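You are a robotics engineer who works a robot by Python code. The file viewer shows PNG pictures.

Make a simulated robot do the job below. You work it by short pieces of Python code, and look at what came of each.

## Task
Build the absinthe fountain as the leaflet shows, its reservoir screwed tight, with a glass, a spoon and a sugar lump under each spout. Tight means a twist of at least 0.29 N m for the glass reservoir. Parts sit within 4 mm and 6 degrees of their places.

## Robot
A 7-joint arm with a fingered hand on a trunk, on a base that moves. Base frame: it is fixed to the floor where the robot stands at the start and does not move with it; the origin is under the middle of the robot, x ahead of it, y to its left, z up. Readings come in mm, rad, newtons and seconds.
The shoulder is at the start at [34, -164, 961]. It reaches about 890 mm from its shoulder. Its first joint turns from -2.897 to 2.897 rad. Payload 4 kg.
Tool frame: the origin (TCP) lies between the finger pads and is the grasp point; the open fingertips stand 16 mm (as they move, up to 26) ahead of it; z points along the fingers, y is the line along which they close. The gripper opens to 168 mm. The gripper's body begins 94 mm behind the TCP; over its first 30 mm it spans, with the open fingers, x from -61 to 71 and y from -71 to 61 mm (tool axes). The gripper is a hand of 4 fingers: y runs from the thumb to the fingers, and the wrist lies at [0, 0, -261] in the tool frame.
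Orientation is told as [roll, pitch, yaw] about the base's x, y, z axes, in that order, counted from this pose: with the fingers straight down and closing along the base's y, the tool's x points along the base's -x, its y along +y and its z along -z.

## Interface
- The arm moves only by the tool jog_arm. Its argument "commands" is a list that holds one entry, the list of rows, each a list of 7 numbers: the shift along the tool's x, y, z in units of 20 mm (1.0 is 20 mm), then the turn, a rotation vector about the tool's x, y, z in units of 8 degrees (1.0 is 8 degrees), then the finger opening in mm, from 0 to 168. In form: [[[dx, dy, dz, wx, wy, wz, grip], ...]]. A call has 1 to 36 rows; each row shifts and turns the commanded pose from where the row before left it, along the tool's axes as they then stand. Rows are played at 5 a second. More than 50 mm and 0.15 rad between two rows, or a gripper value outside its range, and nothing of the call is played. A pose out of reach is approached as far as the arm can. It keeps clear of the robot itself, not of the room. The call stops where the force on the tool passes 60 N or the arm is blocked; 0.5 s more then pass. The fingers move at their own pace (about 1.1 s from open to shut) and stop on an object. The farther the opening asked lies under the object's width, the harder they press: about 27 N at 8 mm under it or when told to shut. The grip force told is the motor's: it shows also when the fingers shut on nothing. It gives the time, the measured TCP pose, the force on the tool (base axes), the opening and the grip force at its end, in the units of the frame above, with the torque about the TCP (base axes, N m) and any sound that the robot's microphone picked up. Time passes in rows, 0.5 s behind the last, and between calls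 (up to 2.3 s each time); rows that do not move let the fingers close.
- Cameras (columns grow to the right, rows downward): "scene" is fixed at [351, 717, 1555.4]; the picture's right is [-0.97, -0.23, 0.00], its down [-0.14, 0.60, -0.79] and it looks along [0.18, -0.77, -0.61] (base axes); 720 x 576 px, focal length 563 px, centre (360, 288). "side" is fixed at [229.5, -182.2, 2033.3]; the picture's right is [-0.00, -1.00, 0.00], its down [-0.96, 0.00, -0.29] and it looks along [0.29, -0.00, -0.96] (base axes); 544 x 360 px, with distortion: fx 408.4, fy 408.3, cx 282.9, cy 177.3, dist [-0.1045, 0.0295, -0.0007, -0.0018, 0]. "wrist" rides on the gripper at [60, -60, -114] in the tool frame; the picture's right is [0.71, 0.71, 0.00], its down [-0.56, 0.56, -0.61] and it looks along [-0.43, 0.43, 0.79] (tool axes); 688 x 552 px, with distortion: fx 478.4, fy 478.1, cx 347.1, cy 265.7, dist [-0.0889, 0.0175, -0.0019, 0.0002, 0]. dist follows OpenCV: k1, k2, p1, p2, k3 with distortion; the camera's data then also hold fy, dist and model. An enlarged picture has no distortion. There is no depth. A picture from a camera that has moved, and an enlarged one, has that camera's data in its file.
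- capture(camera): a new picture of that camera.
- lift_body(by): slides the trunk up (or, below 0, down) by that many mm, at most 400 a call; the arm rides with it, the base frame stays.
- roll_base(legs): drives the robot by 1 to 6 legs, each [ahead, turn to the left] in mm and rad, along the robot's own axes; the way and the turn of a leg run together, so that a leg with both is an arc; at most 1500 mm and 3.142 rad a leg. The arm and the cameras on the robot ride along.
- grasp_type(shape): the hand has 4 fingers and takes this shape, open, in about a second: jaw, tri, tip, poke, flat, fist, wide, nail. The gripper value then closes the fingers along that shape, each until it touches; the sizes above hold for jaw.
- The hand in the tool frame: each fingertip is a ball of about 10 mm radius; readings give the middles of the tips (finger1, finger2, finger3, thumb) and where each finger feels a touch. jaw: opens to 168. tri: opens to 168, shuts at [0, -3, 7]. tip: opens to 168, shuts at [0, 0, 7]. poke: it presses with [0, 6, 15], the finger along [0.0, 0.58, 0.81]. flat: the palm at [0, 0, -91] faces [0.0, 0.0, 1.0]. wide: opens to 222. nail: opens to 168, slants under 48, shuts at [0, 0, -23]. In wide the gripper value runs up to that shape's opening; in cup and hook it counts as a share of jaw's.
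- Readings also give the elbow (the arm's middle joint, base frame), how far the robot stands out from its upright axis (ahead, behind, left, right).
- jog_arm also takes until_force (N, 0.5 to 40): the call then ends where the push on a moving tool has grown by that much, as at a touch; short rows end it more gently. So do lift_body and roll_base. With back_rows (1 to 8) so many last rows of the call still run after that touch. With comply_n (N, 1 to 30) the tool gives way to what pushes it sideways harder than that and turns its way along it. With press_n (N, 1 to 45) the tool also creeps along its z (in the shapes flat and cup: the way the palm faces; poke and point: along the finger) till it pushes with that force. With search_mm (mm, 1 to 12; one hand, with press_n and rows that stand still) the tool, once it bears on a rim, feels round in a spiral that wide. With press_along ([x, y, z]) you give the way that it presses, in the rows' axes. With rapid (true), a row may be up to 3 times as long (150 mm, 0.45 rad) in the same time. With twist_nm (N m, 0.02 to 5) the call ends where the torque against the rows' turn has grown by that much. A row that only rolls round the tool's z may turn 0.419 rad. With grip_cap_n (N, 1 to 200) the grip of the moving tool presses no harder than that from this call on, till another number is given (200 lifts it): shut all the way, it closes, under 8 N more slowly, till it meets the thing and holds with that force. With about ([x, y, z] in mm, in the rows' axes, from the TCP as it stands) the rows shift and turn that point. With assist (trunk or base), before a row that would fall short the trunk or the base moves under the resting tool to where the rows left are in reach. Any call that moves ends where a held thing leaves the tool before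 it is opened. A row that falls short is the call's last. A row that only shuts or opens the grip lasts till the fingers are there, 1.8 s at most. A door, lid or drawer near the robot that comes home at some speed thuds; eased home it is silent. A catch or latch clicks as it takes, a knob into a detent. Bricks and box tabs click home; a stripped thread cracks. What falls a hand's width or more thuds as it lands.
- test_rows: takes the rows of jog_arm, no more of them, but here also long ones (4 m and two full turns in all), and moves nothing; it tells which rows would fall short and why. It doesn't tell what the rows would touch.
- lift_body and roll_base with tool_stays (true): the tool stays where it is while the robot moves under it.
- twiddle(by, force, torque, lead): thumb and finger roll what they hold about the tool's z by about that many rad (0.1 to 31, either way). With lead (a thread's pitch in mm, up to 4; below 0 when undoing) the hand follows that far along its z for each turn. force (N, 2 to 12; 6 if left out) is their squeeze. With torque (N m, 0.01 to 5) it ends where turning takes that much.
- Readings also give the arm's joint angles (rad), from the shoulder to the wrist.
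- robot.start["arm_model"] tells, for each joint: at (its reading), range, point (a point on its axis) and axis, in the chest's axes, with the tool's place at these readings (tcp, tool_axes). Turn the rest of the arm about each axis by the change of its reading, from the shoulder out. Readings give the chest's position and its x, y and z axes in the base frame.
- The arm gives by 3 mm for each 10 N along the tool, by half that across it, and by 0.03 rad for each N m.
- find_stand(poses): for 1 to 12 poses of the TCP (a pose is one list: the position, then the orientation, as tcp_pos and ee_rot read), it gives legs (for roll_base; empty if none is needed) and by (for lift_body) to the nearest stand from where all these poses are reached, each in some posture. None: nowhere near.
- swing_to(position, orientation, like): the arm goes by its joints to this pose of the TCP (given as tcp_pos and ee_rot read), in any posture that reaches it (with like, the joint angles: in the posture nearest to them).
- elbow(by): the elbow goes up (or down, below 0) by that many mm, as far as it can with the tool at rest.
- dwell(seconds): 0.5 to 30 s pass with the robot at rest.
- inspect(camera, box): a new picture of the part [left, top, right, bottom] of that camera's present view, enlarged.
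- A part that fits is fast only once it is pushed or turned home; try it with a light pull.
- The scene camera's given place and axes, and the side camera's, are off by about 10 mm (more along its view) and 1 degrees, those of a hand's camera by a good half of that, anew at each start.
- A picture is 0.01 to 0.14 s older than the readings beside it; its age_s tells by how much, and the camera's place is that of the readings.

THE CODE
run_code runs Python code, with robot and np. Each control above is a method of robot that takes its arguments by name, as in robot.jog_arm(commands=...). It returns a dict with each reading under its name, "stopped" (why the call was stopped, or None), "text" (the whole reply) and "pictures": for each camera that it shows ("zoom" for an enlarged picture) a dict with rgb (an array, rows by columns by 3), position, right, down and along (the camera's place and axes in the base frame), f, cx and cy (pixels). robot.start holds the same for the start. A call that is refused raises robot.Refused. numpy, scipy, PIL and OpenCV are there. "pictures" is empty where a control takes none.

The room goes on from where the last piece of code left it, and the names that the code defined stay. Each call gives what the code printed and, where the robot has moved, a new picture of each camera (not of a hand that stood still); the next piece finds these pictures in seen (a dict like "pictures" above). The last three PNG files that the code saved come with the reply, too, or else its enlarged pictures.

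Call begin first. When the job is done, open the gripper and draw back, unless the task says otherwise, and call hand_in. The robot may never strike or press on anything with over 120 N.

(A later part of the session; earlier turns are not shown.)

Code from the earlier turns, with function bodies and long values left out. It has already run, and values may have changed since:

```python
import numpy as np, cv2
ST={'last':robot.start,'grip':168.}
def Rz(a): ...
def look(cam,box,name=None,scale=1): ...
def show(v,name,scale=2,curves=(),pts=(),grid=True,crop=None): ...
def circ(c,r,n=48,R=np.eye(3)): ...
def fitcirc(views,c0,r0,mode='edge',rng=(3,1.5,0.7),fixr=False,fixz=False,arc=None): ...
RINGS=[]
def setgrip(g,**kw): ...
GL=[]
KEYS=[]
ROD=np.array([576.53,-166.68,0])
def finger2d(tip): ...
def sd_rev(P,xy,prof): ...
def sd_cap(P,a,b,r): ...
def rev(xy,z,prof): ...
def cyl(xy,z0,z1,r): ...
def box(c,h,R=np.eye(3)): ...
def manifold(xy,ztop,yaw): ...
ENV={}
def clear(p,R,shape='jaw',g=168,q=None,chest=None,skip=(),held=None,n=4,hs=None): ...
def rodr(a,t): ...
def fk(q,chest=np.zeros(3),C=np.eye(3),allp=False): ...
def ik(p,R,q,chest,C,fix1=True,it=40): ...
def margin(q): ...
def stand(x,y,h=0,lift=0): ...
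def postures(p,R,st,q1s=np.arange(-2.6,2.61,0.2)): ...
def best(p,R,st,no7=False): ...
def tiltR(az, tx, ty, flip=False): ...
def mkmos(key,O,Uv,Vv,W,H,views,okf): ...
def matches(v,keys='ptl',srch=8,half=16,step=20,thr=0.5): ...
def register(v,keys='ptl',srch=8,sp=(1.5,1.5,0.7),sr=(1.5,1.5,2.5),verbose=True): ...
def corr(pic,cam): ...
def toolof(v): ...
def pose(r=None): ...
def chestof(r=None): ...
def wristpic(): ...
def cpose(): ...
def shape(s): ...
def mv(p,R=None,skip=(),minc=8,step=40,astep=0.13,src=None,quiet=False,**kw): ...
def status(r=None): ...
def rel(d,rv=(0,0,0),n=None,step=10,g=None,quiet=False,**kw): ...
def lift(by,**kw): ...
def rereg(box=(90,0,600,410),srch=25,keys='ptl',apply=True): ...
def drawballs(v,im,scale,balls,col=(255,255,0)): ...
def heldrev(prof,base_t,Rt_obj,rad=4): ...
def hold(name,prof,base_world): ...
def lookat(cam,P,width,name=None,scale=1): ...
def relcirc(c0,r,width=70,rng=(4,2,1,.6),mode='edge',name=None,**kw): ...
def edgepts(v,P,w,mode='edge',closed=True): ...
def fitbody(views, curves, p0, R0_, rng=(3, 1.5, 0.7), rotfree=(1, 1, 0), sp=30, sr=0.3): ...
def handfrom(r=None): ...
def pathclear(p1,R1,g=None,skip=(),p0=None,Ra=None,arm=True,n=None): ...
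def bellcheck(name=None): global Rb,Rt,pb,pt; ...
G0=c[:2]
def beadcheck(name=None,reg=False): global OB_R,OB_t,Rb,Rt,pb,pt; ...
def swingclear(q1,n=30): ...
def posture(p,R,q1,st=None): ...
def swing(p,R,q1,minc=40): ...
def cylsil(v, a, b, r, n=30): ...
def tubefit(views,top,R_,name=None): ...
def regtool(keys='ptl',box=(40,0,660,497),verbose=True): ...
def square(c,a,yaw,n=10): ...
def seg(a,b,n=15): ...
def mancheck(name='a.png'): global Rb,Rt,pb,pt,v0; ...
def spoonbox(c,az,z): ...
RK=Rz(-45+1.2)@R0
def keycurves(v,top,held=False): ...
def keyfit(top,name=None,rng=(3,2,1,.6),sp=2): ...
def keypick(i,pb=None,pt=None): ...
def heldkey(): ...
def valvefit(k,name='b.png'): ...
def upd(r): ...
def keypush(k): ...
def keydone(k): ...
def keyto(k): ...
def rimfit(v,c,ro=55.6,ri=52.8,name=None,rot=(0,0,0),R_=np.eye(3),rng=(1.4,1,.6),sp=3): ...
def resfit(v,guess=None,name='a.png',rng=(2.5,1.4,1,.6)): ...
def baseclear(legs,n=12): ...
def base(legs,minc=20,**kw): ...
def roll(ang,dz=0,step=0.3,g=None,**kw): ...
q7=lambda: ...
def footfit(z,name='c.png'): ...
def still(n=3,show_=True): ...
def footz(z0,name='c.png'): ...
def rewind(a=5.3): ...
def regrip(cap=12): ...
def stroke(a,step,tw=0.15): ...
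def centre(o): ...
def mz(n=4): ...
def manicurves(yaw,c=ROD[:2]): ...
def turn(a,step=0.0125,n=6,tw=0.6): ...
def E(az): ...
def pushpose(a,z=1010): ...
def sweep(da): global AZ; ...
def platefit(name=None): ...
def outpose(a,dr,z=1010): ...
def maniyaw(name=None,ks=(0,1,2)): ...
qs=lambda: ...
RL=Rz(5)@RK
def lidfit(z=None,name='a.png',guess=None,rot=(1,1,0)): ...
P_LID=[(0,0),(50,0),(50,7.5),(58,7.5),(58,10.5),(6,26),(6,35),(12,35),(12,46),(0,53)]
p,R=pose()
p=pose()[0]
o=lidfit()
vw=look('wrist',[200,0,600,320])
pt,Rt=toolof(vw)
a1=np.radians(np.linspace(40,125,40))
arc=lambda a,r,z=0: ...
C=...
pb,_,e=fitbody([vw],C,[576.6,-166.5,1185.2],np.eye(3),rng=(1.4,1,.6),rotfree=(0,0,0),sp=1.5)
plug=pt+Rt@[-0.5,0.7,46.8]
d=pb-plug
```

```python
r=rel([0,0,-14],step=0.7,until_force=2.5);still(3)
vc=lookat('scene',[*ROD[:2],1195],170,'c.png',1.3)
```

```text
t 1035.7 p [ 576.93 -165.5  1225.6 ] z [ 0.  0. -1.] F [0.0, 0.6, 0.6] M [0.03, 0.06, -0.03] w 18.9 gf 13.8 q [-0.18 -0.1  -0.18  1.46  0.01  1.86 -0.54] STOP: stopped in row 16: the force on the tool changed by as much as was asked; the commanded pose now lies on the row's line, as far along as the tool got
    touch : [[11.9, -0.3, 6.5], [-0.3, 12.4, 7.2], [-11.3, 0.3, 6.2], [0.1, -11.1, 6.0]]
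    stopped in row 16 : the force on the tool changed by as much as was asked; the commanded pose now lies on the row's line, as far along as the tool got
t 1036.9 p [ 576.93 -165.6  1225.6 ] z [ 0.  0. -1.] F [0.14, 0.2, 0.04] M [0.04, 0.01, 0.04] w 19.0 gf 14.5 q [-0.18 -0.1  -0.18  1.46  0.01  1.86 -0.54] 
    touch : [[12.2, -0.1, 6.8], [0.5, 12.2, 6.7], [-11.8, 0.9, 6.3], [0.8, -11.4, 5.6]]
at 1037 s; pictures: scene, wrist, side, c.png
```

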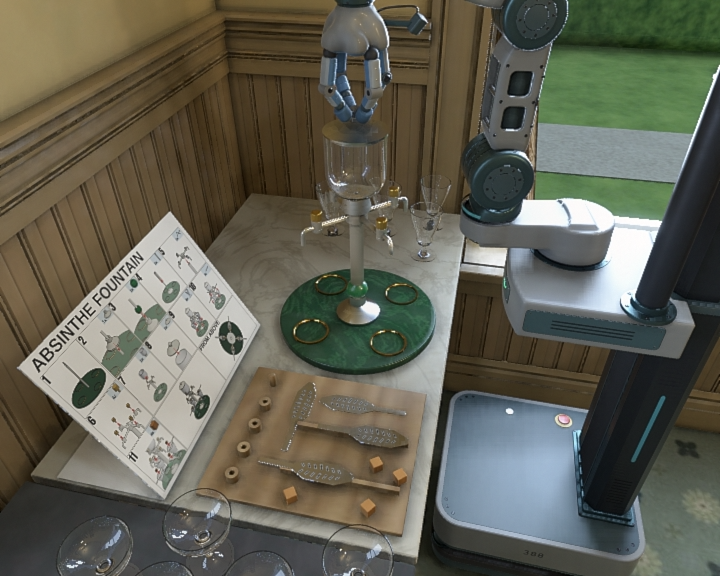

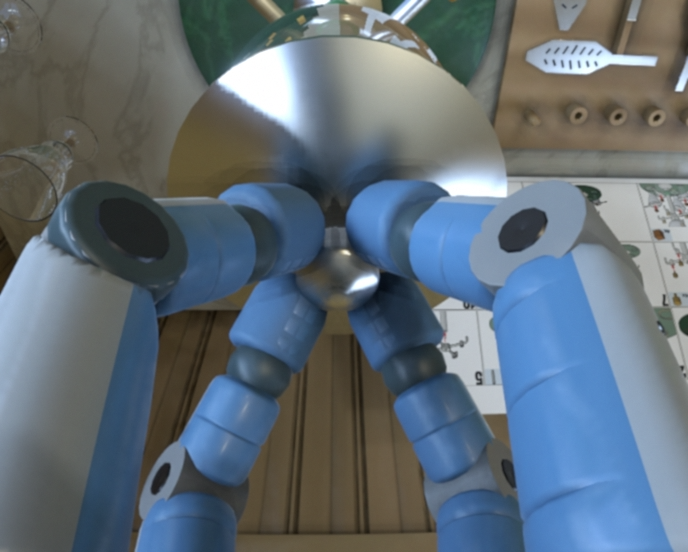

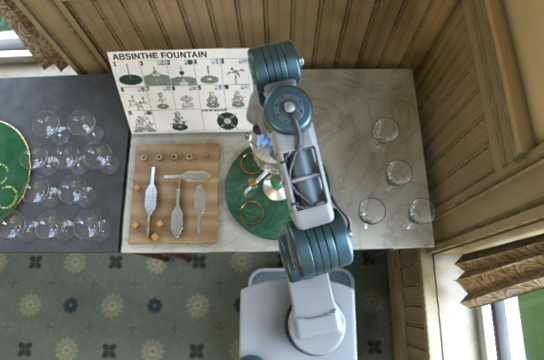

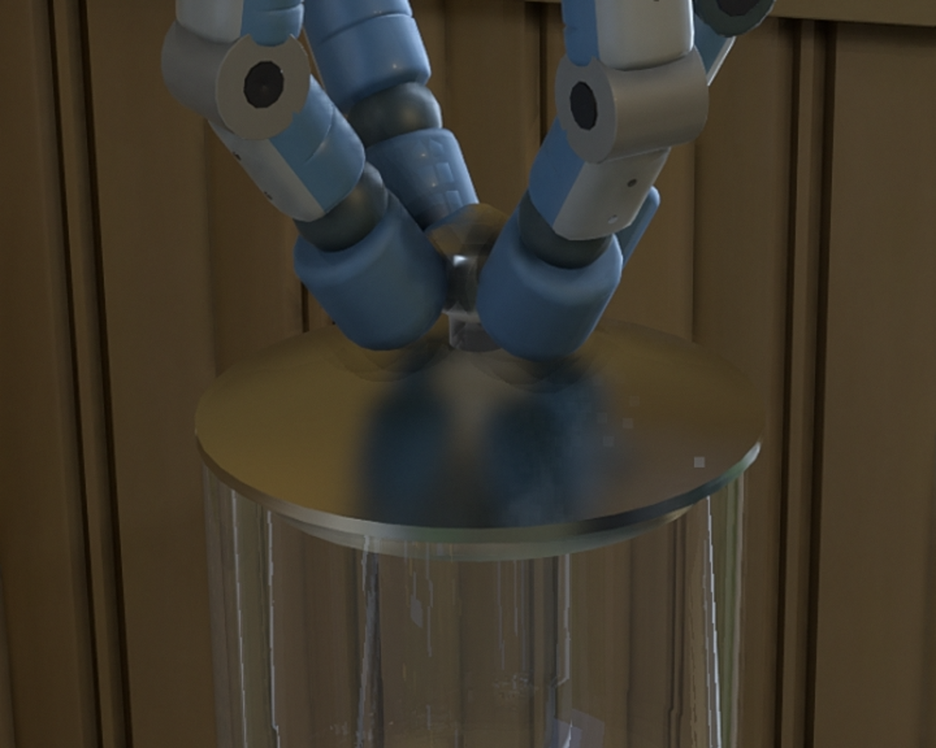

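```python
setgrip(40);ST['held']=None
rel([0,0,16],step=8,quiet=True);setgrip(110)
ENV['lid']=rev(ROD[:2],1185.2-7.5,P_LID)
mv([585,-345,1240],RK,step=25)
mv([600,-400,1170],RK,quiet=True);mv([600,-430,1060],RK)
vc=lookat('scene',[*ROD[:2],1195],170)
a=np.radians(np.linspace(10,200,60))
pb,Rb,e=fitbody([vc],[(arc(a,57.8,0),'edge',False),(arc(a+np.pi,57.8,3),'edge',False)],[*ROD[:2],1185.2],np.eye(3),rng=(1.5,.8,.5),sp=1.5,sr=.02);print(pb,Rb[:,2]*1000,e)
show(vc,'c.png',1.3,[pb+arc(a,57.8,0)@Rb.T,pb+arc(a+np.pi,57.8,3)@Rb.T])
vs=lookat('side',[*ROD[:2],1150],330);show(vs,'b.png',1.6,[circ([*ROD[:2],1188],57.8,60)]);maniyaw()
```

```text
t 1041.8 p [ 584.24 -344.59 1241.6 ] z [-0.01  0.   -1.  ] F [-0.5, 0.1, -0.7] M [-0.03, 0.01, 0.01] w 108.9 gf 0.1 q [ 0.22 -0.04 -0.13  1.35  0.01  1.93 -0.99] 
   clr [(23.4, 'lid', 'f1t', 0.25), (36.8, 'res', 'f1t', 0.06)]
t 1044.0 p [ 600.24 -432.67 1061.8 ] z [ 0. -0. -1.] F [0.2, 0.8, 0.2] M [0.01, -0.02, 0.02] w 108.9 gf 0.1 q [ 0.39 -0.02 -0.1   1.96  0.01  1.28 -1.17] 
   clr [(116.3, 'lid', 'f1p', 0.1), (117.1, 'glass2', 'link1', 1.0)]
[ 575.49 -167.47 1184.55] [   0.85    0.26 1000.  ] 0.06050673773828487
manifold yaw 0.95 (off -0.27; colour 1.00) [ 576.74 -167.24 1036.87] e 0.11
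at 1044 s; pictures: scene, wrist, side, c.png, b.png
```

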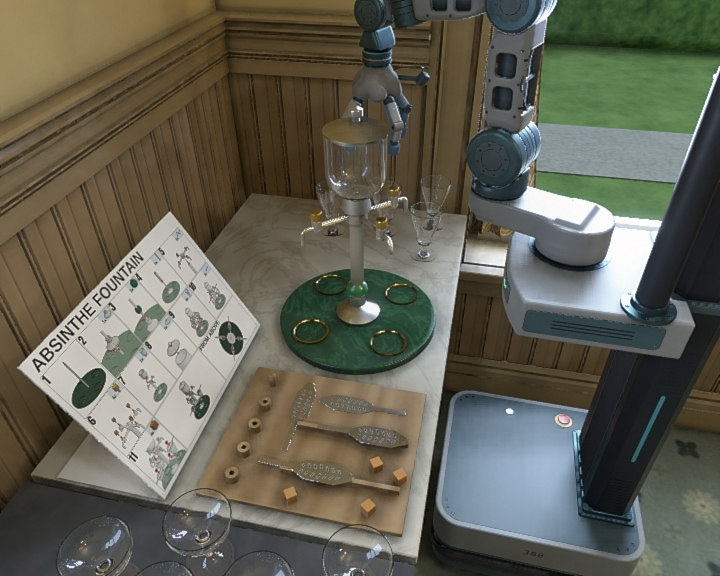

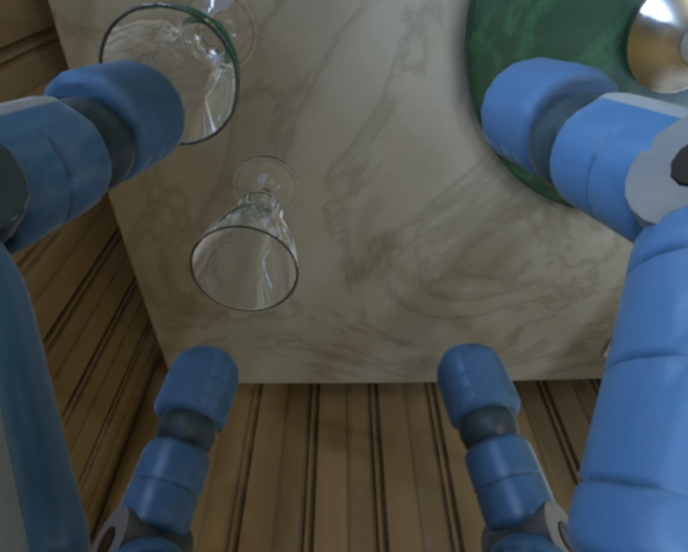

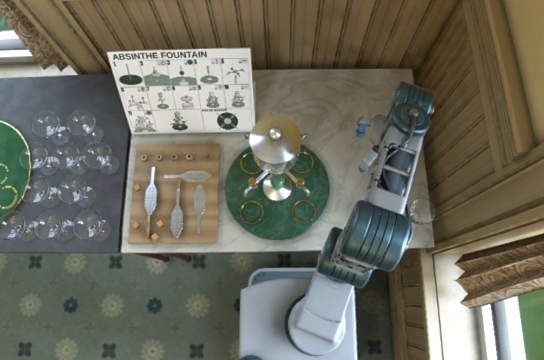

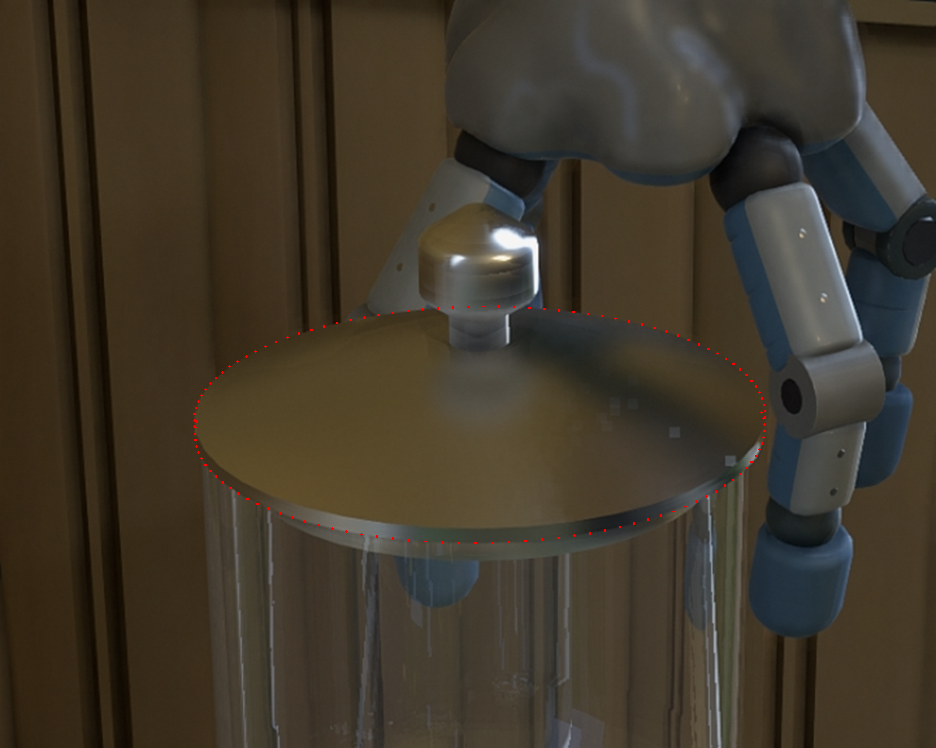

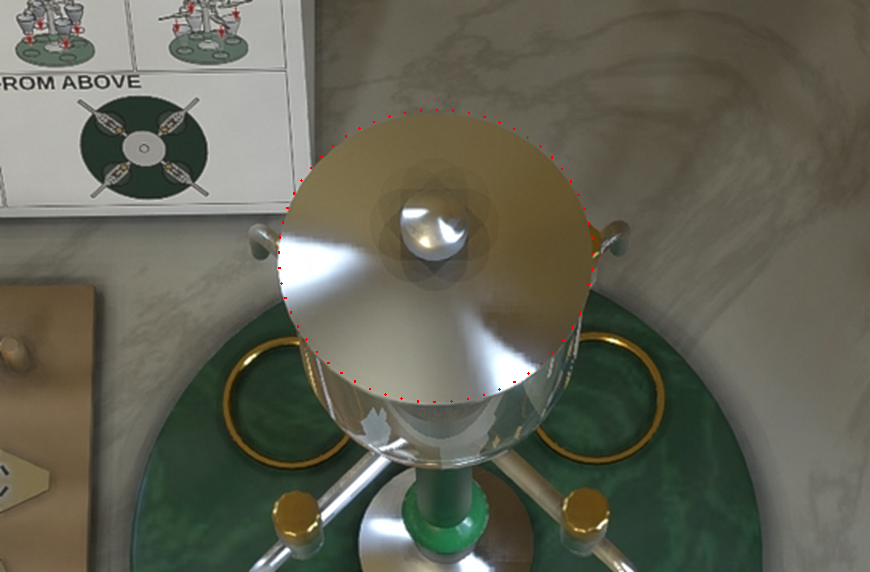

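```python
print(GL,G0)
def RH(phi,t=90,roll_=0):
    z=np.array([np.cos(np.radians(phi))*np.sin(np.radians(t)),np.sin(np.radians(phi))*np.sin(np.radians(t)),-np.cos(np.radians(t))])
    h=E(phi+90);up=np.cross(z,h)
    x=(up+np.cross(z,up))/2**.5;y=np.cross(z,x)
    return np.c_[x,y,z]@Rz(roll_)
R=RH(0);print(R,R@[60,-60,-114])
def postures(p,R,st,q1s=np.arange(-2.6,2.61,0.2)):
    chest,C=st;out=[];p=np.array(p,float);W=C.T@(p-R[:,2]*261-chest);zt=C.T@R[:,2]
    for q1 in q1s:
        s=np.array([60+166*np.cos(q1),-166*np.sin(q1)]);d=W[:2]-s;D=np.hypot(np.linalg.norm(d),W[2])
        if D>565: continue
        h=-np.arctan2(d[1],d[0]);q2=(h-q1+np.pi)%(2*np.pi)-np.pi
        if abs(q2)>2.6: continue
        q4=2*np.arccos(min(D/560,0.97));q3=np.arctan2(np.linalg.norm(d),W[2])-q4/2
        q=np.array([q1,q2,q3,q4,0,0,0]);_,_,P,A=fk(q,chest,C,True)
        f=(P[5]-P[4]);f/=np.linalg.norm(f);a,b=R[:,2]@f,R[:,2]@np.cross(A[4],f)
        if abs(R[2,2])<0.97:
            q[4]=np.clip(np.arctan(b/a) if abs(a)>1e-6 else 0,-1.4,1.4);_,_,P,A=fk(q,chest,C,True);f=(P[5]-P[4]);f/=np.linalg.norm(f)
        q[5]=np.arctan2(np.cross(f,R[:,2])@A[5],f@R[:,2])
        _,RR=fk(q,chest,C);q[6]=np.arctan2(RR[:,1]@R[:,0],RR[:,0]@R[:,0])
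        q=ik(p,R,q,chest,C,it=25)
        if q is None: continue
        q=(q+np.pi)%(2*np.pi)-np.pi
        if margin(q).min()>0: out.append(q)
    return out
RG={'FL':RINGS[0][0][:2],'FR':RINGS[1][0][:2],'NL':RINGS[2][0][:2],'NR':RINGS[3][0][:2]}
GP={0:np.array(G0[:2]),1:np.array([592.3,-528.6]),2:np.array([476.2,-440]),3:np.array([475,-588.8])}
tasks={'g2':(GP[2],762,-10),'g3':(GP[3],762,-15),'g1':(GP[1],762,-15),'g0':(GP[0],762,-15),'FL':(RG['FL'],778,-25),'FR':(RG['FR'],778,25),'NL':(RG['NL'],778,-5),'NR':(RG['NR'],778,5)}
import time
t0=time.time();q1s=np.arange(-1.6,1.61,.4)
for lf in (-150,-300,-400):
  for bx in (-100,-200,-300):
    st=stand(bx,-267,0,lf);row=[]
    for k,(c,z,phi) in tasks.items():
        o=postures([*c,z+75],RH(phi),st,q1s);row.append('%s %.2f'%(k,max([margin(q).min() for q in o]) if o else -1))
    print(lf,bx,' '.join(row))
print(time.time()-t0)
```

```text
[(array([ 651.62, -406.39,  891.5 ]), np.float64(38.860628926833094), np.float64(0.21654824061433497)), (array([ 592.25, -528.62,  891.74]), np.float64(38.84676019258905), np.float64(0.22663819598499868)), (array([ 476.22, -440.04,  891.65]), np.float64(38.57954931573013), np.float64(0.3430769347071633)), (array([ 475.05, -588.77,  892.07]), np.float64(38.97443437751017), np.float64(0.4138063885320293))] [ 729.53 -502.2 ]
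[[ 0.   -0.    1.  ]
 [-0.71 -0.71  0.  ]
 [ 0.71 -0.71 -0.  ]] [-114.     -0.     84.85]
-150 -100 g2 -1.00 g3 0.28 g1 0.44 g0 0.88 FL 0.15 FR 0.86 NL 0.18 NR 0.03
-150 -200 g2 0.25 g3 0.58 g1 0.75 g0 0.79 FL 0.33 FR 0.87 NL 0.25 NR 0.35
-150 -300 g2 0.65 g3 0.67 g1 0.89 g0 -1.00 FL -1.00 FR 0.82 NL 0.48 NR 0.68
-300 -100 g2 0.21 g3 0.30 g1 0.57 g0 0.85 FL 0.43 FR 0.84 NL 0.32 NR 0.27
-300 -200 g2 0.54 g3 0.62 g1 0.89 g0 0.70 FL 0.45 FR 0.84 NL 0.50 NR 0.54
-300 -300 g2 0.83 g3 0.81 g1 0.75 g0 -1.00 FL -1.00 FR 0.74 NL 0.58 NR 0.80
-400 -100 g2 0.46 g3 0.50 g1 0.69 g0 0.72 FL 0.55 FR 0.77 NL 0.55 NR 0.36
-400 -200 g2 0.61 g3 0.65 g1 0.76 g0 0.65 FL 0.51 FR 0.75 NL 0.59 NR 0.61
-400 -300 g2 0.80 g3 0.80 g1 0.68 g0 -1.00 FL -1.00 FR -1.00 NL 0.64 NR 0.77
1.4106342792510986
at 1044 s; pictures: none, as the robot has not moved
```

```python
TG=85.
def gpose(c,zb,phi,zc=74,back=0,up=0,t=None):
    R=RH(phi,t or TG);return np.array([c[0],c[1],zb+zc+up])-R[:,2]*(5+back),R
st=stand(-200,-267,0,-400)
ENV['manifold']=rev(ROD[:2],0,[(0,1013),(108,1013),(108,992),(121,992),(121,1028),(96,1028),(96,1038),(0,1038)])
for k,(c,z,phi) in tasks.items():
    for ph in (phi-10,phi,phi+10):
        p,R=gpose(c,z,ph,zc=76);o=postures(p,R,st,np.arange(-1.4,1.41,.2))
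        if not o: print(k,ph,None);continue
        q=max(o,key=lambda q:margin(q).min())
        sk={'g2':['glass2'],'g3':['glass2','glass3'],'g1':['glass1','glass2','glass3'],'g0':['glass0','glass1','glass2','glass3']}.get(k,['glass2'])
        print(k,ph,q,round(margin(q).min(),2),clear(p,R,g=126,q=q,chest=st,skip=sk,n=3))
```

```text
g2 -20 [-0.8   1.57  0.02  1.82 -0.43 -0.16  2.24] 0.74 [(13.2, 'table', 'f2p'), (49.0, 'glass3', 'f1t'), (60.9, 'plate', 'f3t')]
g2 -10 [-0.6   1.56  0.03  1.84 -0.79 -0.12  2.15] 0.67 [(13.2, 'table', 'f2p'), (47.3, 'glass3', 'f1t'), (63.9, 'plate', 'f3t')]
g2 0 [ 1.4  -1.36  0.01  1.83 -0.04 -0.18  2.35] 0.66 [(13.2, 'table', 'f2p'), (45.6, 'glass3', 'f1t'), (65.8, 'glass1', 'f1t')]
g3 -25 [-0.4   1.41  0.16  1.67 -0.57 -0.12  2.22] 0.78 [(13.2, 'table', 'f2p'), (37.0, 'rightwall', 'f1t'), (41.3, 'glass1', 'tht')]
g3 -15 [ 1.2  -0.86 -0.02  1.87 -0.08 -0.19  2.34] 0.67 [(13.2, 'table', 'f2p'), (34.8, 'rightwall', 'f1t'), (48.6, 'glass1', 'tht')]
g3 -5 [ 1.2  -0.63  0.04  1.81 -0.48 -0.16  2.23] 0.76 [(13.2, 'table', 'f2p'), (33.4, 'rightwall', 'f1t'), (56.9, 'glass1', 'tht')]
g1 -25 [-0.4   0.99  0.31  1.45 -0.16 -0.1   2.33] 0.68 [(13.2, 'table', 'f2p'), (61.1, 'glass0', 'tht'), (94.7, 'rightwall', 'f1t')]
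g1 -15 [-0.2   0.91  0.27  1.51 -0.45 -0.1   2.27] 0.74 [(13.2, 'table', 'f2p'), (69.7, 'glass0', 'tht'), (92.5, 'rightwall', 'f1t')]
g1 -5 [ 0.2   0.51  0.22  1.58 -0.63 -0.1   2.22] 0.78 [(13.2, 'table', 'f2p'), (78.7, 'glass0', 'tht'), (91.1, 'rightwall', 'f1t')]
g0 -25 [ 0.4  -0.33  0.72  0.82  0.37  0.12  2.34] 0.66 [(13.2, 'table', 'f2p'), (58.3, 'plate', 'j6'), (118.2, 'rightwall', 'f1t')]
g0 -15 [ 0.6  -0.47  0.71  0.84  0.13  0.11  2.35] 0.65 [(13.2, 'table', 'f2p'), (88.7, 'plate', 'j6'), (116.0, 'rightwall', 'f1t')]
g0 -5 [ 0.4  -0.04  0.68  0.88 -0.27  0.1   2.36] 0.64 [(13.2, 'table', 'f2p'), (109.9, 'plate', 'f3p'), (114.6, 'rightwall', 'f1t')]
FL -35 None
FL -25 None
FL -15 [-1.    0.67  0.67  0.83  0.6   0.14  2.32] 0.68 [(2.6, 'bell', 'f2p'), (5.6, 'manifold', 'cam'), (13.2, 'plate', 'f2p')]
FR 15 [-0.2   0.51  0.29  1.42 -0.57 -0.04  2.28] 0.73 [(0.7, 'bell', 'f3p'), (5.5, 'manifold', 'cam'), (13.2, 'plate', 'f2p')]
FR 25 [ 0.2   0.07  0.36  1.33 -0.7  -0.    2.28] 0.72 [(8.0, 'bell', 'f3d'), (8.9, 'manifold', 'cam'), (13.2, 'plate', 'f2p')]
FR 35 [ 0.6  -0.39  0.62  0.92 -0.82  0.11  2.38] 0.62 [(12.3, 'bell', 'f3d'), (13.2, 'plate', 'f3p'), (18.9, 'manifold', 'cam')]
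NL -15 [-1.4   1.04  0.18  1.58  0.62 -0.06  2.46] 0.54 [(13.2, 'plate', 'f2p'), (29.2, 'table', 'f2p'), (37.5, 'board', 'f3p')]
NL -5 [-1.4   1.23  0.08  1.69  0.26 -0.11  2.41] 0.59 [(13.2, 'plate', 'f2p'), (29.2, 'table', 'f2p'), (41.7, 'bell', 'f2t')]
NL 5 [-1.4   1.45  0.07  1.7  -0.14 -0.12  2.33] 0.67 [(13.2, 'plate', 'f2p'), (29.2, 'table', 'f2p'), (33.8, 'bell', 'f2t')]
NR -5 [-1.2   1.62  0.05  1.73 -0.34 -0.11  2.29] 0.72 [(13.2, 'plate', 'f3p'), (29.2, 'table', 'f2p'), (31.9, 'bell', 'f3t')]
NR 5 [-1.    1.63  0.04  1.76 -0.72 -0.08  2.21] 0.73 [(13.2, 'plate', 'f3p'), (29.2, 'table', 'f2p'), (39.6, 'bell', 'f3t')]
NR 15 [ 1.   -1.31 -0.07  1.86  0.04 -0.13  2.37] 0.64 [(13.2, 'plate', 'f3p'), (29.2, 'table', 'f2p'), (47.9, 'bell', 'f3t')]
at 1044 s; pictures: none, as the robot has not moved
```

```python
def caps(segs):
    def f(P):
        d=np.full(len(P),1e9)
        for a,b,r in segs:
            a=np.array(a,float);b=np.array(b,float);t=np.clip((P-a)@(b-a)/((b-a)@(b-a)),0,1);d=np.minimum(d,np.linalg.norm(P-a-t[:,None]*(b-a),axis=1)-r)
        return d
    return f
RO=np.array([*ROD[:2],0.]);segs=[(RO+[0,0,1015],RO+[0,0,1030],21)]
for k in range(4):
    u=E(46+90*k);P_=lambda r,z:RO+u*r+[0,0,z]
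    segs+=[(P_(0,1023),P_(85,1023),6),(P_(85,1023),P_(108,1023),5),(P_(108,1023),P_(115,1015),5),(P_(115,1015),P_(115,996),4.5),(P_(85,1020),P_(85,1045),11)]
ENV['manifold']=caps(segs)
for k in range(4): ENV.pop('key%d'%k,None)
ENV['keyposts']=caps([([*K[:2],770],[*K[:2],782],11) for K in KEYS])
tasks={'g2':(GP[2],762,-15),'g3':(GP[3],762,-20),'g1':(GP[1],762,-20),'g0':(GP[0],762,-15),'FL':(RG['FL'],778,-36),'FR':(RG['FR'],778,38),'NL':(RG['NL'],778,-5),'NR':(RG['NR'],778,0)}
q1s=np.arange(-1.6,1.61,.2)
for lf in (-350,-450):
  for by in (-267,-200,-130):
    for bx in (-100,-160,-220):
        st=stand(bx,by,0,lf);row=[]
        for k,(c,z,phi) in tasks.items():
            ms=[]
            for back in ((0,) if k[0]=='g' else (0,90)):
                o=postures(*gpose(c,z,phi,back=back),st,q1s);ms.append(max([margin(q).min() for q in o]) if o else -1)
            row.append('%s %.2f'%(k,min(ms)))
        print(lf,by,bx,' '.join(row))
```

```text
-350 -267 -100 g2 0.33 g3 0.42 g1 0.81 g0 0.76 FL 0.14 FR 0.60 NL 0.19 NR -1.00
-350 -267 -160 g2 0.55 g3 0.58 g1 0.81 g0 0.70 FL -1.00 FR 0.61 NL 0.38 NR 0.25
-350 -267 -220 g2 0.73 g3 0.77 g1 0.74 g0 0.66 FL -1.00 FR 0.58 NL 0.53 NR 0.47
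-350 -200 -100 g2 0.37 g3 0.51 g1 0.76 g0 0.77 FL 0.32 FR 0.43 NL 0.17 NR 0.01
-350 -200 -160 g2 0.55 g3 0.66 g1 0.83 g0 0.71 FL 0.34 FR 0.45 NL 0.36 NR 0.27
-350 -200 -220 g2 0.74 g3 0.74 g1 0.76 g0 0.65 FL -1.00 FR 0.34 NL 0.58 NR 0.43
-350 -130 -100 g2 0.41 g3 0.68 g1 0.76 g0 0.77 FL 0.48 FR 0.27 NL 0.13 NR 0.19
-350 -130 -160 g2 0.63 g3 0.78 g1 0.83 g0 0.69 FL 0.52 FR 0.24 NL 0.32 NR 0.38
-350 -130 -220 g2 0.65 g3 0.84 g1 0.76 g0 -1.00 FL 0.48 FR -1.00 NL 0.51 NR 0.56
-450 -267 -100 g2 0.51 g3 0.63 g1 0.70 g0 0.68 FL -1.00 FR 0.55 NL 0.54 NR 0.28
-450 -267 -160 g2 0.72 g3 0.67 g1 0.69 g0 0.67 FL -1.00 FR 0.48 NL 0.64 NR 0.37
-450 -267 -220 g2 0.70 g3 0.71 g1 0.68 g0 -1.00 FL -1.00 FR -1.00 NL 0.64 NR 0.63
-450 -200 -100 g2 0.61 g3 0.67 g1 0.71 g0 0.66 FL 0.18 FR 0.36 NL 0.51 NR 0.28
-450 -200 -160 g2 0.62 g3 0.72 g1 0.68 g0 0.64 FL -1.00 FR -1.00 NL 0.65 NR 0.50
-450 -200 -220 g2 0.72 g3 0.70 g1 0.67 g0 -1.00 FL -1.00 FR -1.00 NL 0.65 NR 0.64
-450 -130 -100 g2 0.65 g3 0.73 g1 0.70 g0 0.63 FL 0.43 FR 0.11 NL 0.30 NR 0.45
-450 -130 -160 g2 0.65 g3 0.71 g1 0.67 g0 -1.00 FL 0.40 FR -1.00 NL 0.54 NR 0.61
-450 -130 -220 g2 0.72 g3 0.68 g1 0.65 g0 -1.00 FL -1.00 FR -1.00 NL 0.65 NR 0.64
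at 1044 s; pictures: none, as the robot has not moved
```

```python
def baseto(x,y,first=0,**kw):
    ch,C=chestof();h=np.arctan2(C[1,0],C[0,0]);p=ch[:2]+C[:2,0]*first;d=np.array([x,y])-p
    a=np.arctan2(d[1],d[0]);L=np.linalg.norm(d)
    if abs(a)>np.pi/2: a=(a+2*np.pi)%(2*np.pi)-np.pi;L=-L
    legs=([[first,0]] if first else [])+[[0,a-h],[L,0],[0,-a]];print(legs)
    return base(legs,**kw)
baseto(-160,-200,first=-100);status();print(chestof())
st=stand(*chestof()[0][:2],0,-350)
p,R=gpose(GP[2],762,-15,back=170,up=150)
for q in postures(p,R,st): print(q,round(margin(q).min(),2))
print(p)
```

```text
[[-100, 0], [0, np.float64(-0.38335084990855456)], [np.float64(-182.70619371172793), 0], [0, np.float64(0.37591025901258845)]]
baseclear ([(-1.8, 'rightwall', 'f3p'), (123.5, 'glass2', 'link1'), (130.2, 'manifold', 'f1t')], array([-160.  , -200.  , 1104.53]), np.float64(-1.94545175937654e-11))
Traceback (most recent call last):
  File "code155", line 7, in <module>
    baseto(-160,-200,first=-100);status();print(chestof())
    ~~~~~~^^^^^^^^^^^^^^^^^^^^^^
  File "code155", line 6, in baseto
    return base(legs,**kw)
  File "code107", line 15, in base
    if c[0][0][0]<minc: raise RuntimeError('base clearance')
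                        ^^^^^^^^^^^^^^^^^^^^^^^^^^^^^^^^^^^^
RuntimeError: base clearance
at 1044 s; pictures: none, as the robot has not moved
```

```python
base([[-250,0]])
mv([330,-280,1060],RK)
base([[-200,0]])
baseto(-160,-200);status();print(chestof())
st=stand(*chestof()[0][:2],0,-350)
p,R=gpose(GP[2],762,-15,back=170,up=150)
for q in postures(p,R,st): print(q,round(margin(q).min(),2))
print(p)
```

```text
baseclear ([(128.4, 'manifold', 'f2t'), (132.4, 'glass2', 'link1'), (135.8, 'vkey2', 'f2d')], array([-140.05, -268.19, 1104.55]), np.float64(0.42631445542232127))
base [-141.9, -267.0, 0.008] None [564.0, 262.0, 267.0, 267.0]
t 1047.4 p [ 329.56 -278.88 1060.4 ] z [-0.01 -0.   -1.  ] F [0.8, -0.2, -0.2] M [0.01, 0.01, -0.01] w 108.9 gf 0.1 q [ 0.08 -0.09 -0.28  2.14  0.01  1.29 -0.81] 
   clr [(110.3, 'manifold', 'f2t', 0.77), (120.6, 'vkey2', 'f2d', 0.92)]
baseclear ([(130.4, 'manifold', 'f2t'), (138.3, 'vkey2', 'f2d'), (149.9, 'res', 'f2p')], array([-341.04, -270.29, 1105.42]), np.float64(0.5924615440684221))
base [-339.7, -275.5, 0.01] None [548.0, 264.0, 267.0, 267.0]
[[0, np.float64(0.36606031395254135)], [np.float64(192.92716840349428), 0], [0, np.float64(-0.3760007411655057)]]
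baseclear ([(127.4, 'manifold', 'f3t'), (134.5, 'vkey2', 'f3d'), (137.3, 'vkey1', 'f3d')], array([-160.  , -200.  , 1103.25]), np.float64(-1.8160289593144092e-07))
base [-158.9, -200.3, -0.004] None [547.0, 263.0, 267.0, 267.0]
t 1053.0 p [ 312.29 -214.8  1059.  ] z [-0. -0. -1.] F [0.3, 0.4, -0.5] M [0.01, -0.02, 0.03] w 108.9 gf 0.0 q [ 0.09 -0.08 -0.28  2.13  0.    1.29 -0.8 ] 
(array([-160.13, -199.34, 1105.2 ]), array([[ 1.,  0.,  0.],
       [-0.,  1.,  0.],
       [ 0.,  0.,  1.]]))
[ 0.6  -0.78 -1.04  2.09  0.53  0.55  2.1 ] 0.43
[ 0.8  -0.5  -0.99  2.1  -0.04  0.54  2.38] 0.46
[ 1.2  -2.29 -0.67  1.92  1.39  0.15  2.04] 0.07
[ 1.4  -2.18 -0.59  1.91  1.08  0.21  2.14] 0.17
[ 1.6  -2.18 -0.49  1.87  0.86  0.21  2.21] 0.18
[ 1.8  -2.21 -0.4   1.81  0.69  0.21  2.26] 0.14
[ 2.   -2.27 -0.31  1.74  0.54  0.2   2.29] 0.09
[ 2.2  -2.34 -0.22  1.67  0.41  0.2   2.31] 0.02
[ 307.81 -394.88 1001.25]
at 1053 s; pictures: scene, wrist, side
```

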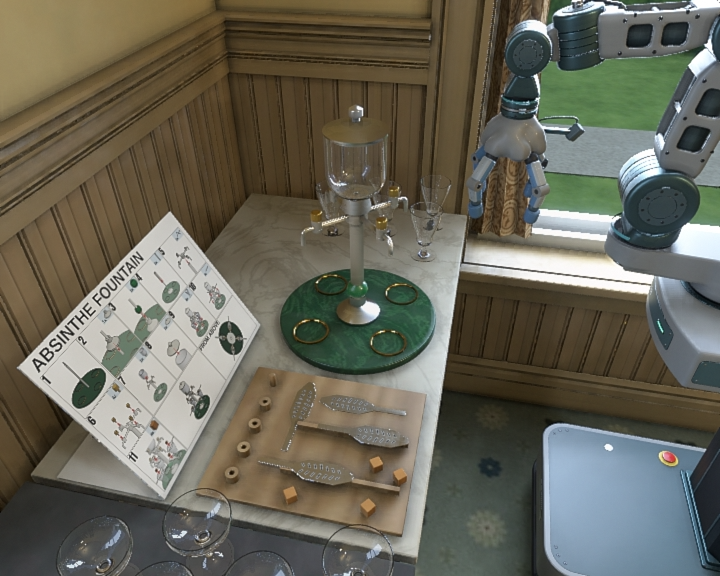

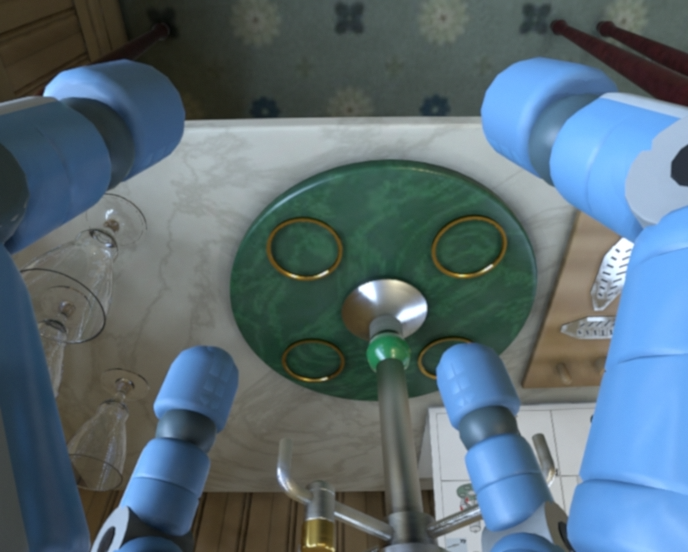

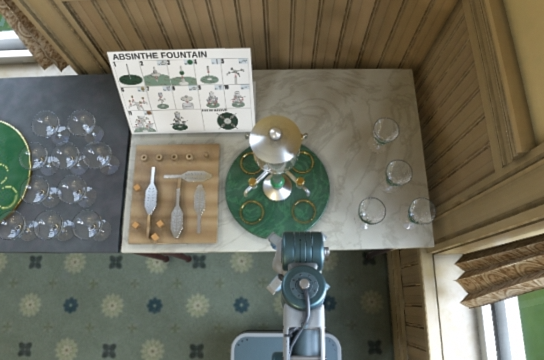

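```python
v=rereg(box=(120,100,600,484))
ch,C=chestof();st=(np.array([ch[0],ch[1],691.]),C)
for nm,(p,R) in (('g2 up',gpose(GP[2],762,-15,up=150)),('g2',gpose(GP[2],762,-15)),('FL',gpose(RG['FL'],778,-36)),('FL back',gpose(RG['FL'],778,-36,back=120,up=15))):
    print(nm)
    for q in postures(p,R,st,np.arange(-1.8,1.81,.3)): print('  ',q,round(margin(q).min(),2))
```

```text
reg [-0.62 -0.69  0.55  1.58 -0.73  0.03] {'p': (86, 121), 't': (106, 124), 'l': (2, 5)} med 0.17
WC yaw mrad 1.2 shift at rod [-0.81  1.29  0.  ]
g2 up
   [-1.2   2.23  0.61  0.61 -0.82  0.33  2.61] 0.13
   [-0.9   2.    0.32  1.07 -0.86  0.2   2.49] 0.36
   [-0.6   1.75  0.11  1.36 -0.89  0.15  2.43] 0.57
   [-0.3   1.45 -0.09  1.59 -0.9   0.13  2.41] 0.57
   [ 0.    1.07 -0.27  1.76 -0.82  0.14  2.41] 0.59
   [ 0.3   0.55 -0.4   1.87 -0.6   0.17  2.41] 0.59
   [ 0.6  -0.12 -0.44  1.91 -0.22  0.19  2.38] 0.62
   [ 0.9  -0.75 -0.37  1.85  0.11  0.17  2.35] 0.66
   [ 1.2  -1.22 -0.21  1.72  0.28  0.15  2.34] 0.66
   [ 1.5  -1.56 -0.03  1.53  0.32  0.15  2.33] 0.67
   [ 1.8  -1.84  0.17  1.29  0.3   0.19  2.32] 0.52
g2
   [-1.2   2.22  0.47  1.42 -0.77 -0.14  2.14] 0.14
   [-0.9   2.    0.31  1.67 -0.85 -0.19  2.05] 0.36
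   [-0.6   1.75  0.14  1.91 -0.91 -0.21  1.98] 0.55
   [-0.3   1.46 -0.04  2.12 -0.93 -0.23  1.95] 0.44
   [ 0.    1.08 -0.22  2.3  -0.85 -0.26  1.98] 0.27
   [ 0.3   0.56 -0.37  2.4  -0.63 -0.29  2.09] 0.16
   [ 0.6  -0.11 -0.42  2.42 -0.24 -0.33  2.26] 0.14
   [ 0.9  -0.75 -0.33  2.35  0.12 -0.36  2.41] 0.21
   [ 1.2  -1.22 -0.17  2.21  0.3  -0.36  2.49] 0.36
   [ 1.5  -1.56  0.02  2.02  0.34 -0.35  2.51] 0.49
   [ 1.8  -1.84  0.19  1.8   0.31 -0.31  2.48] 0.52
FL
   [-0.9   0.44  0.77  0.87  1.08  0.06  2.41] 0.39
   [-0.6   0.03  0.69  1.01  1.19  0.04  2.47] 0.27
   [-0.3  -0.39  0.75  0.91  1.31  0.07  2.44] 0.15
FL back
   [-1.2   0.58  0.64  1.    1.24  0.07  2.42] 0.22
   [-0.9   0.16  0.54  1.18  1.36  0.06  2.5 ] 0.11
at 1053 s; pictures: 1391_zoom.png
```

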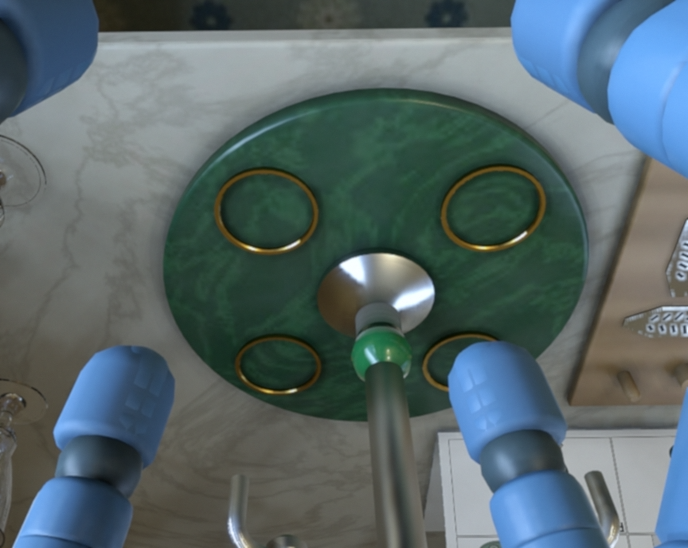

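```python
p,R=gpose(GP[2],762,-15,up=160,back=30);q=posture(p,R,-0.6,st);dz=chestof()[0][2]-691
print(q,dz)
swing(p+[0,0,dz],R,q,minc=40)
def liftc(by,minc=20,**kw):
    if not kw.get('tool_stays'):
        p,R=pose();ch,C=chestof();q=np.array(ST['last']['joint angles']);hs=handfrom()
        c=sorted(clear(p+[0,0,z],R,q=q,chest=(ch+[0,0,z],C),held=ST['held'],hs=hs,n=1)[0] for z in np.linspace(0,by,12)[1:])[0];print('liftclear',c)
        if c[0]<minc: raise RuntimeError('lift clearance')
    return lift(by,**kw)
liftc(-300);liftc(-(dz-300));status()
```

```text
[-0.6   1.84  0.05  1.38 -0.99  0.16  2.47] 414.2000000000003
swing [-0.6   1.84  0.05  1.38 -0.99  0.16  2.47] [(26.1, 'lid', 'f1t', 0.41), (28.0, 'res', 'f1t', 0.41), (60.5, 'vkey2', 'f2t', 0.17)]
Traceback (most recent call last):
  File "code158", line 3, in <module>
    swing(p+[0,0,dz],R,q,minc=40)
    ~~~~~^^^^^^^^^^^^^^^^^^^^^^^^
  File "code66", line 14, in swing
    if c[0][0]<minc: raise RuntimeError('swing clearance')
                     ^^^^^^^^^^^^^^^^^^^^^^^^^^^^^^^^^^^^^
RuntimeError: swing clearance
at 1053 s; pictures: none, as the robot has not moved
```

```python
mv([280,-430,1090],RK)
print(swingclear(q))
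swing(p+[0,0,dz],R,q,minc=60)
def liftc(by,minc=20,**kw):
    if not kw.get('tool_stays'):
        p,R=pose();ch,C=chestof();q=np.array(ST['last']['joint angles']);hs=handfrom()
        c=sorted(clear(p+[0,0,z],R,q=q,chest=(ch+[0,0,z],C),held=ST['held'],hs=hs,n=1)[0] for z in np.linspace(0,by,12)[1:])[0];print('liftclear',c)
        if c[0]<minc: raise RuntimeError('lift clearance')
    return lift(by,**kw)
liftc(-300);liftc(-(chestof()[0][2]-691));status()
```

```text
t 1054.8 p [ 279.3  -431.56 1089.9 ] z [-0. -0. -1.] F [-0.4, 0.0, -0.2] M [-0.01, 0.03, -0.01] w 109.0 gf 0.0 q [ 0.56 -0.03 -0.17  1.93  0.01  1.38 -1.35] 
   clr [(133.1, 'manifold', 'f3t', 0.05), (144.8, 'res', 'f2p', 0.05)]
[(141.8, 'rightwall', 'f2t', 0.66), (194.6, 'manifold', 'f1t', 0.28), (198.1, 'lid', 'f1p', 0.38)]
swing [-0.6   1.84  0.05  1.38 -0.99  0.16  2.47] [(141.8, 'rightwall', 'f2t', 0.66), (194.6, 'manifold', 'f1t', 0.28), (198.1, 'lid', 'f1p', 0.38)]
t 1059.1 p [ 443.4  -430.67 1411.9 ] z [ 0.96 -0.26 -0.08] F [0.2, 0.5, 0.1] M [-0.02, -0.02, 0.03] w 109.0 gf 0.0 q [-0.13  1.39 -0.24  1.68 -1.01  0.15  2.46] 
liftclear (134.9, 'manifold', 'f3d')
lift [-287.0, 303.0] None
liftclear (53.2, 'glass2', 'f2t')
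lift [-173.0, 417.0] None
t 1065.2 p [ 443.7  -430.87  999.2 ] z [ 0.96 -0.26 -0.09] F [-0.5, -0.4, -0.2] M [0.01, -0.02, -0.02] w 109.0 gf 0.1 q [-0.14  1.39 -0.24  1.67 -1.01  0.16  2.48]
at 1065 s; pictures: scene, wrist, side
```

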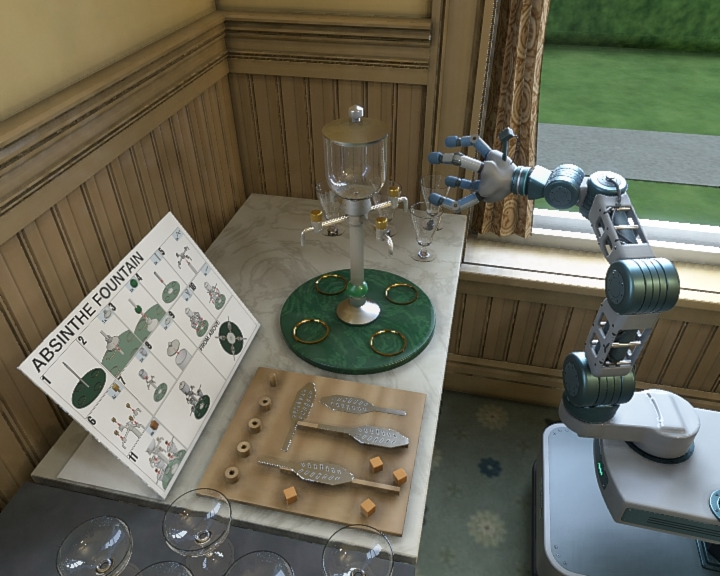

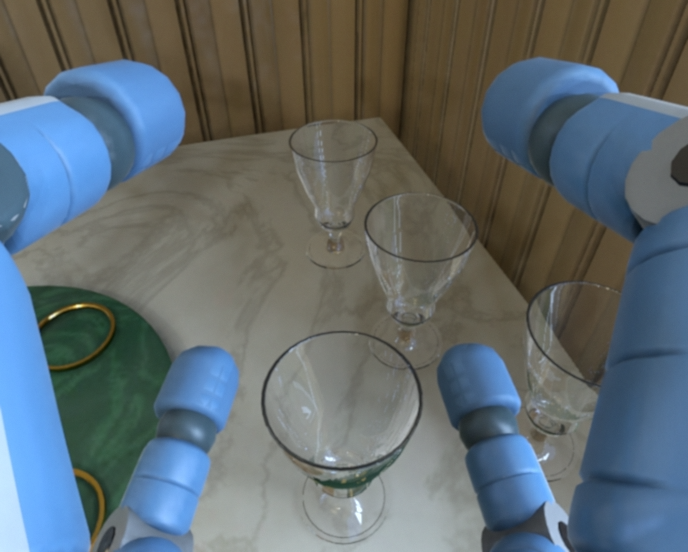

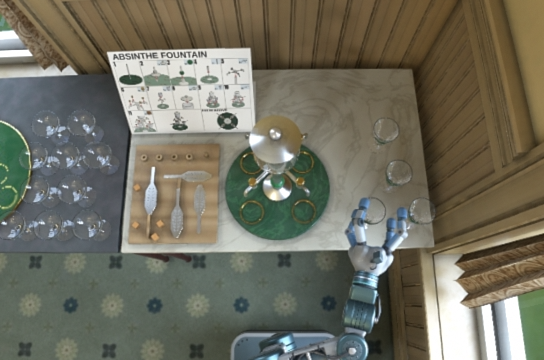

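```python
vt=regtool('pt',box=(0,60,600,541))
v=lookat('wrist',[*GP[2],830],150);pt,Rt=toolof(v);print(pt,Rt[:,2])
fr=fitcirc([v],[*GP[2],891.7],38.85,'dark',rng=(4,2,1),fixz=True);print(fr)
vf=lookat('wrist',[*GP[2],765],90)
ff=fitcirc([vf],[*fr[0][:2],764],32,'dark',rng=(2.5,1.5,1),fixz=True);print(ff)
show(v,'a.png',1.3,[circ(*fr[:2],60),circ(*ff[:2],60)]);show(vf,'b.png',1.3,[circ(*ff[:2],60)])
```

```text
reg [ 2.26 -1.39  2.29  2.22  1.76 -0.37] {'p': (16, 30), 't': (120, 184)} med 0.41
[ 441.79 -429.85  999.54] [ 0.96 -0.26 -0.09]
(array([ 472.91, -438.77,  891.7 ]), np.float64(38.51279062816378), np.float64(0.16544014043790947))
(array([ 473.12, -439.18,  764.  ]), np.float64(31.602297073295624), np.float64(0.18336647034578776))
at 1065 s; pictures: a.png, b.png
```

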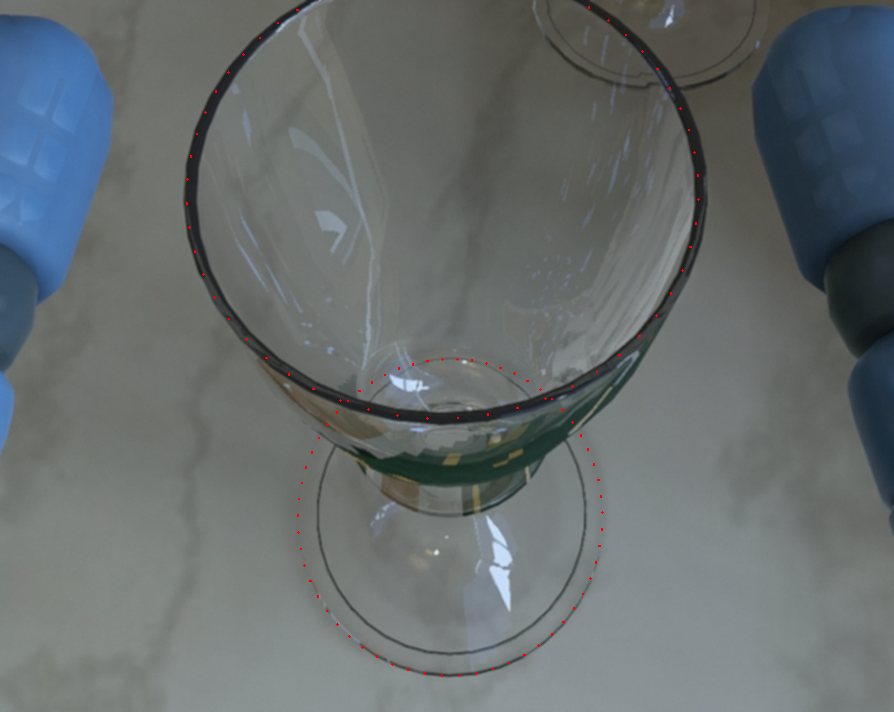

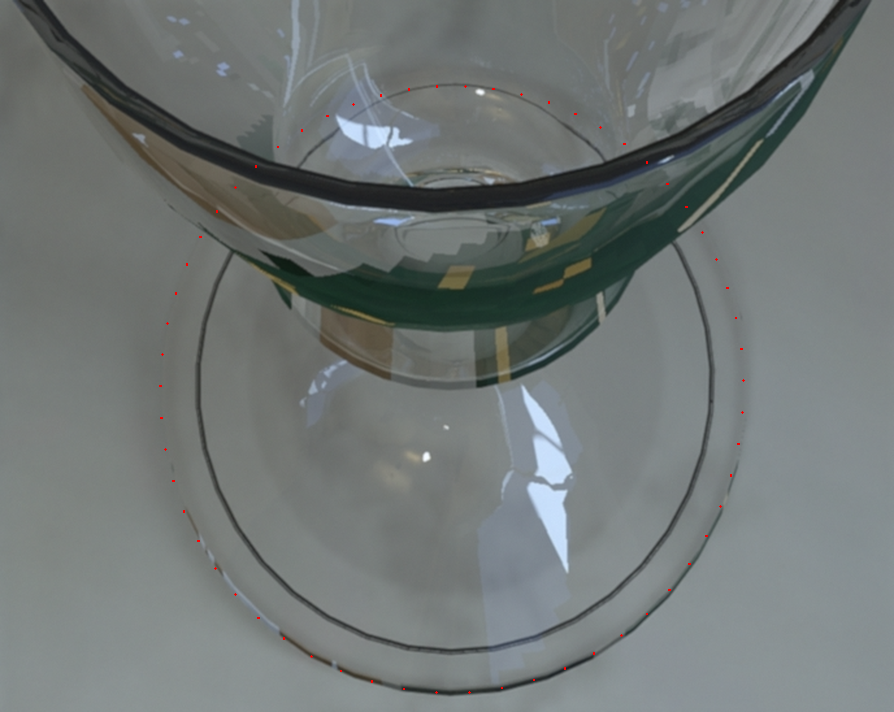

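```python
v=look('wrist',[180,290,500,547]);pt,Rt=toolof(v)
fr=fitcirc([v],[472.9,-438.8,890],38.85,'dark',rng=(2,1,.7),fixr=True);print('rim',fr)
zb=fr[0][2]-129.7
for h in (0,2,4,6):
    fi=fitcirc([vf],[474,-439.2,zb+h],28,'dark',rng=(2,1,.6),fixz=True);print(h,fi)
setgrip(160)
print(ST['last']['fingertips'])
```

```text
rim (array([ 474.86, -439.57,  889.39]), 38.85, np.float64(0.09227298458046246))
0 (array([ 474.79, -439.88,  759.69]), np.float64(28.176045675211537), np.float64(0.04032931343224064))
2 (array([ 474.02, -439.68,  761.69]), np.float64(28.00198566119618), np.float64(0.03955045530949505))
4 (array([ 473.27, -439.48,  763.69]), np.float64(27.844923327532353), np.float64(0.04259231686317159))
6 (array([ 472.51, -439.29,  765.69]), np.float64(27.67229766389727), np.float64(0.04325681554641464))
[[89.0, -0.6, 7.3], [0.3, 88.8, 6.5], [-89.3, -0.4, 6.2], [0.0, -89.4, 7.2]]
at 1066 s; pictures: scene, wrist, side, 1401_zoom.png
```

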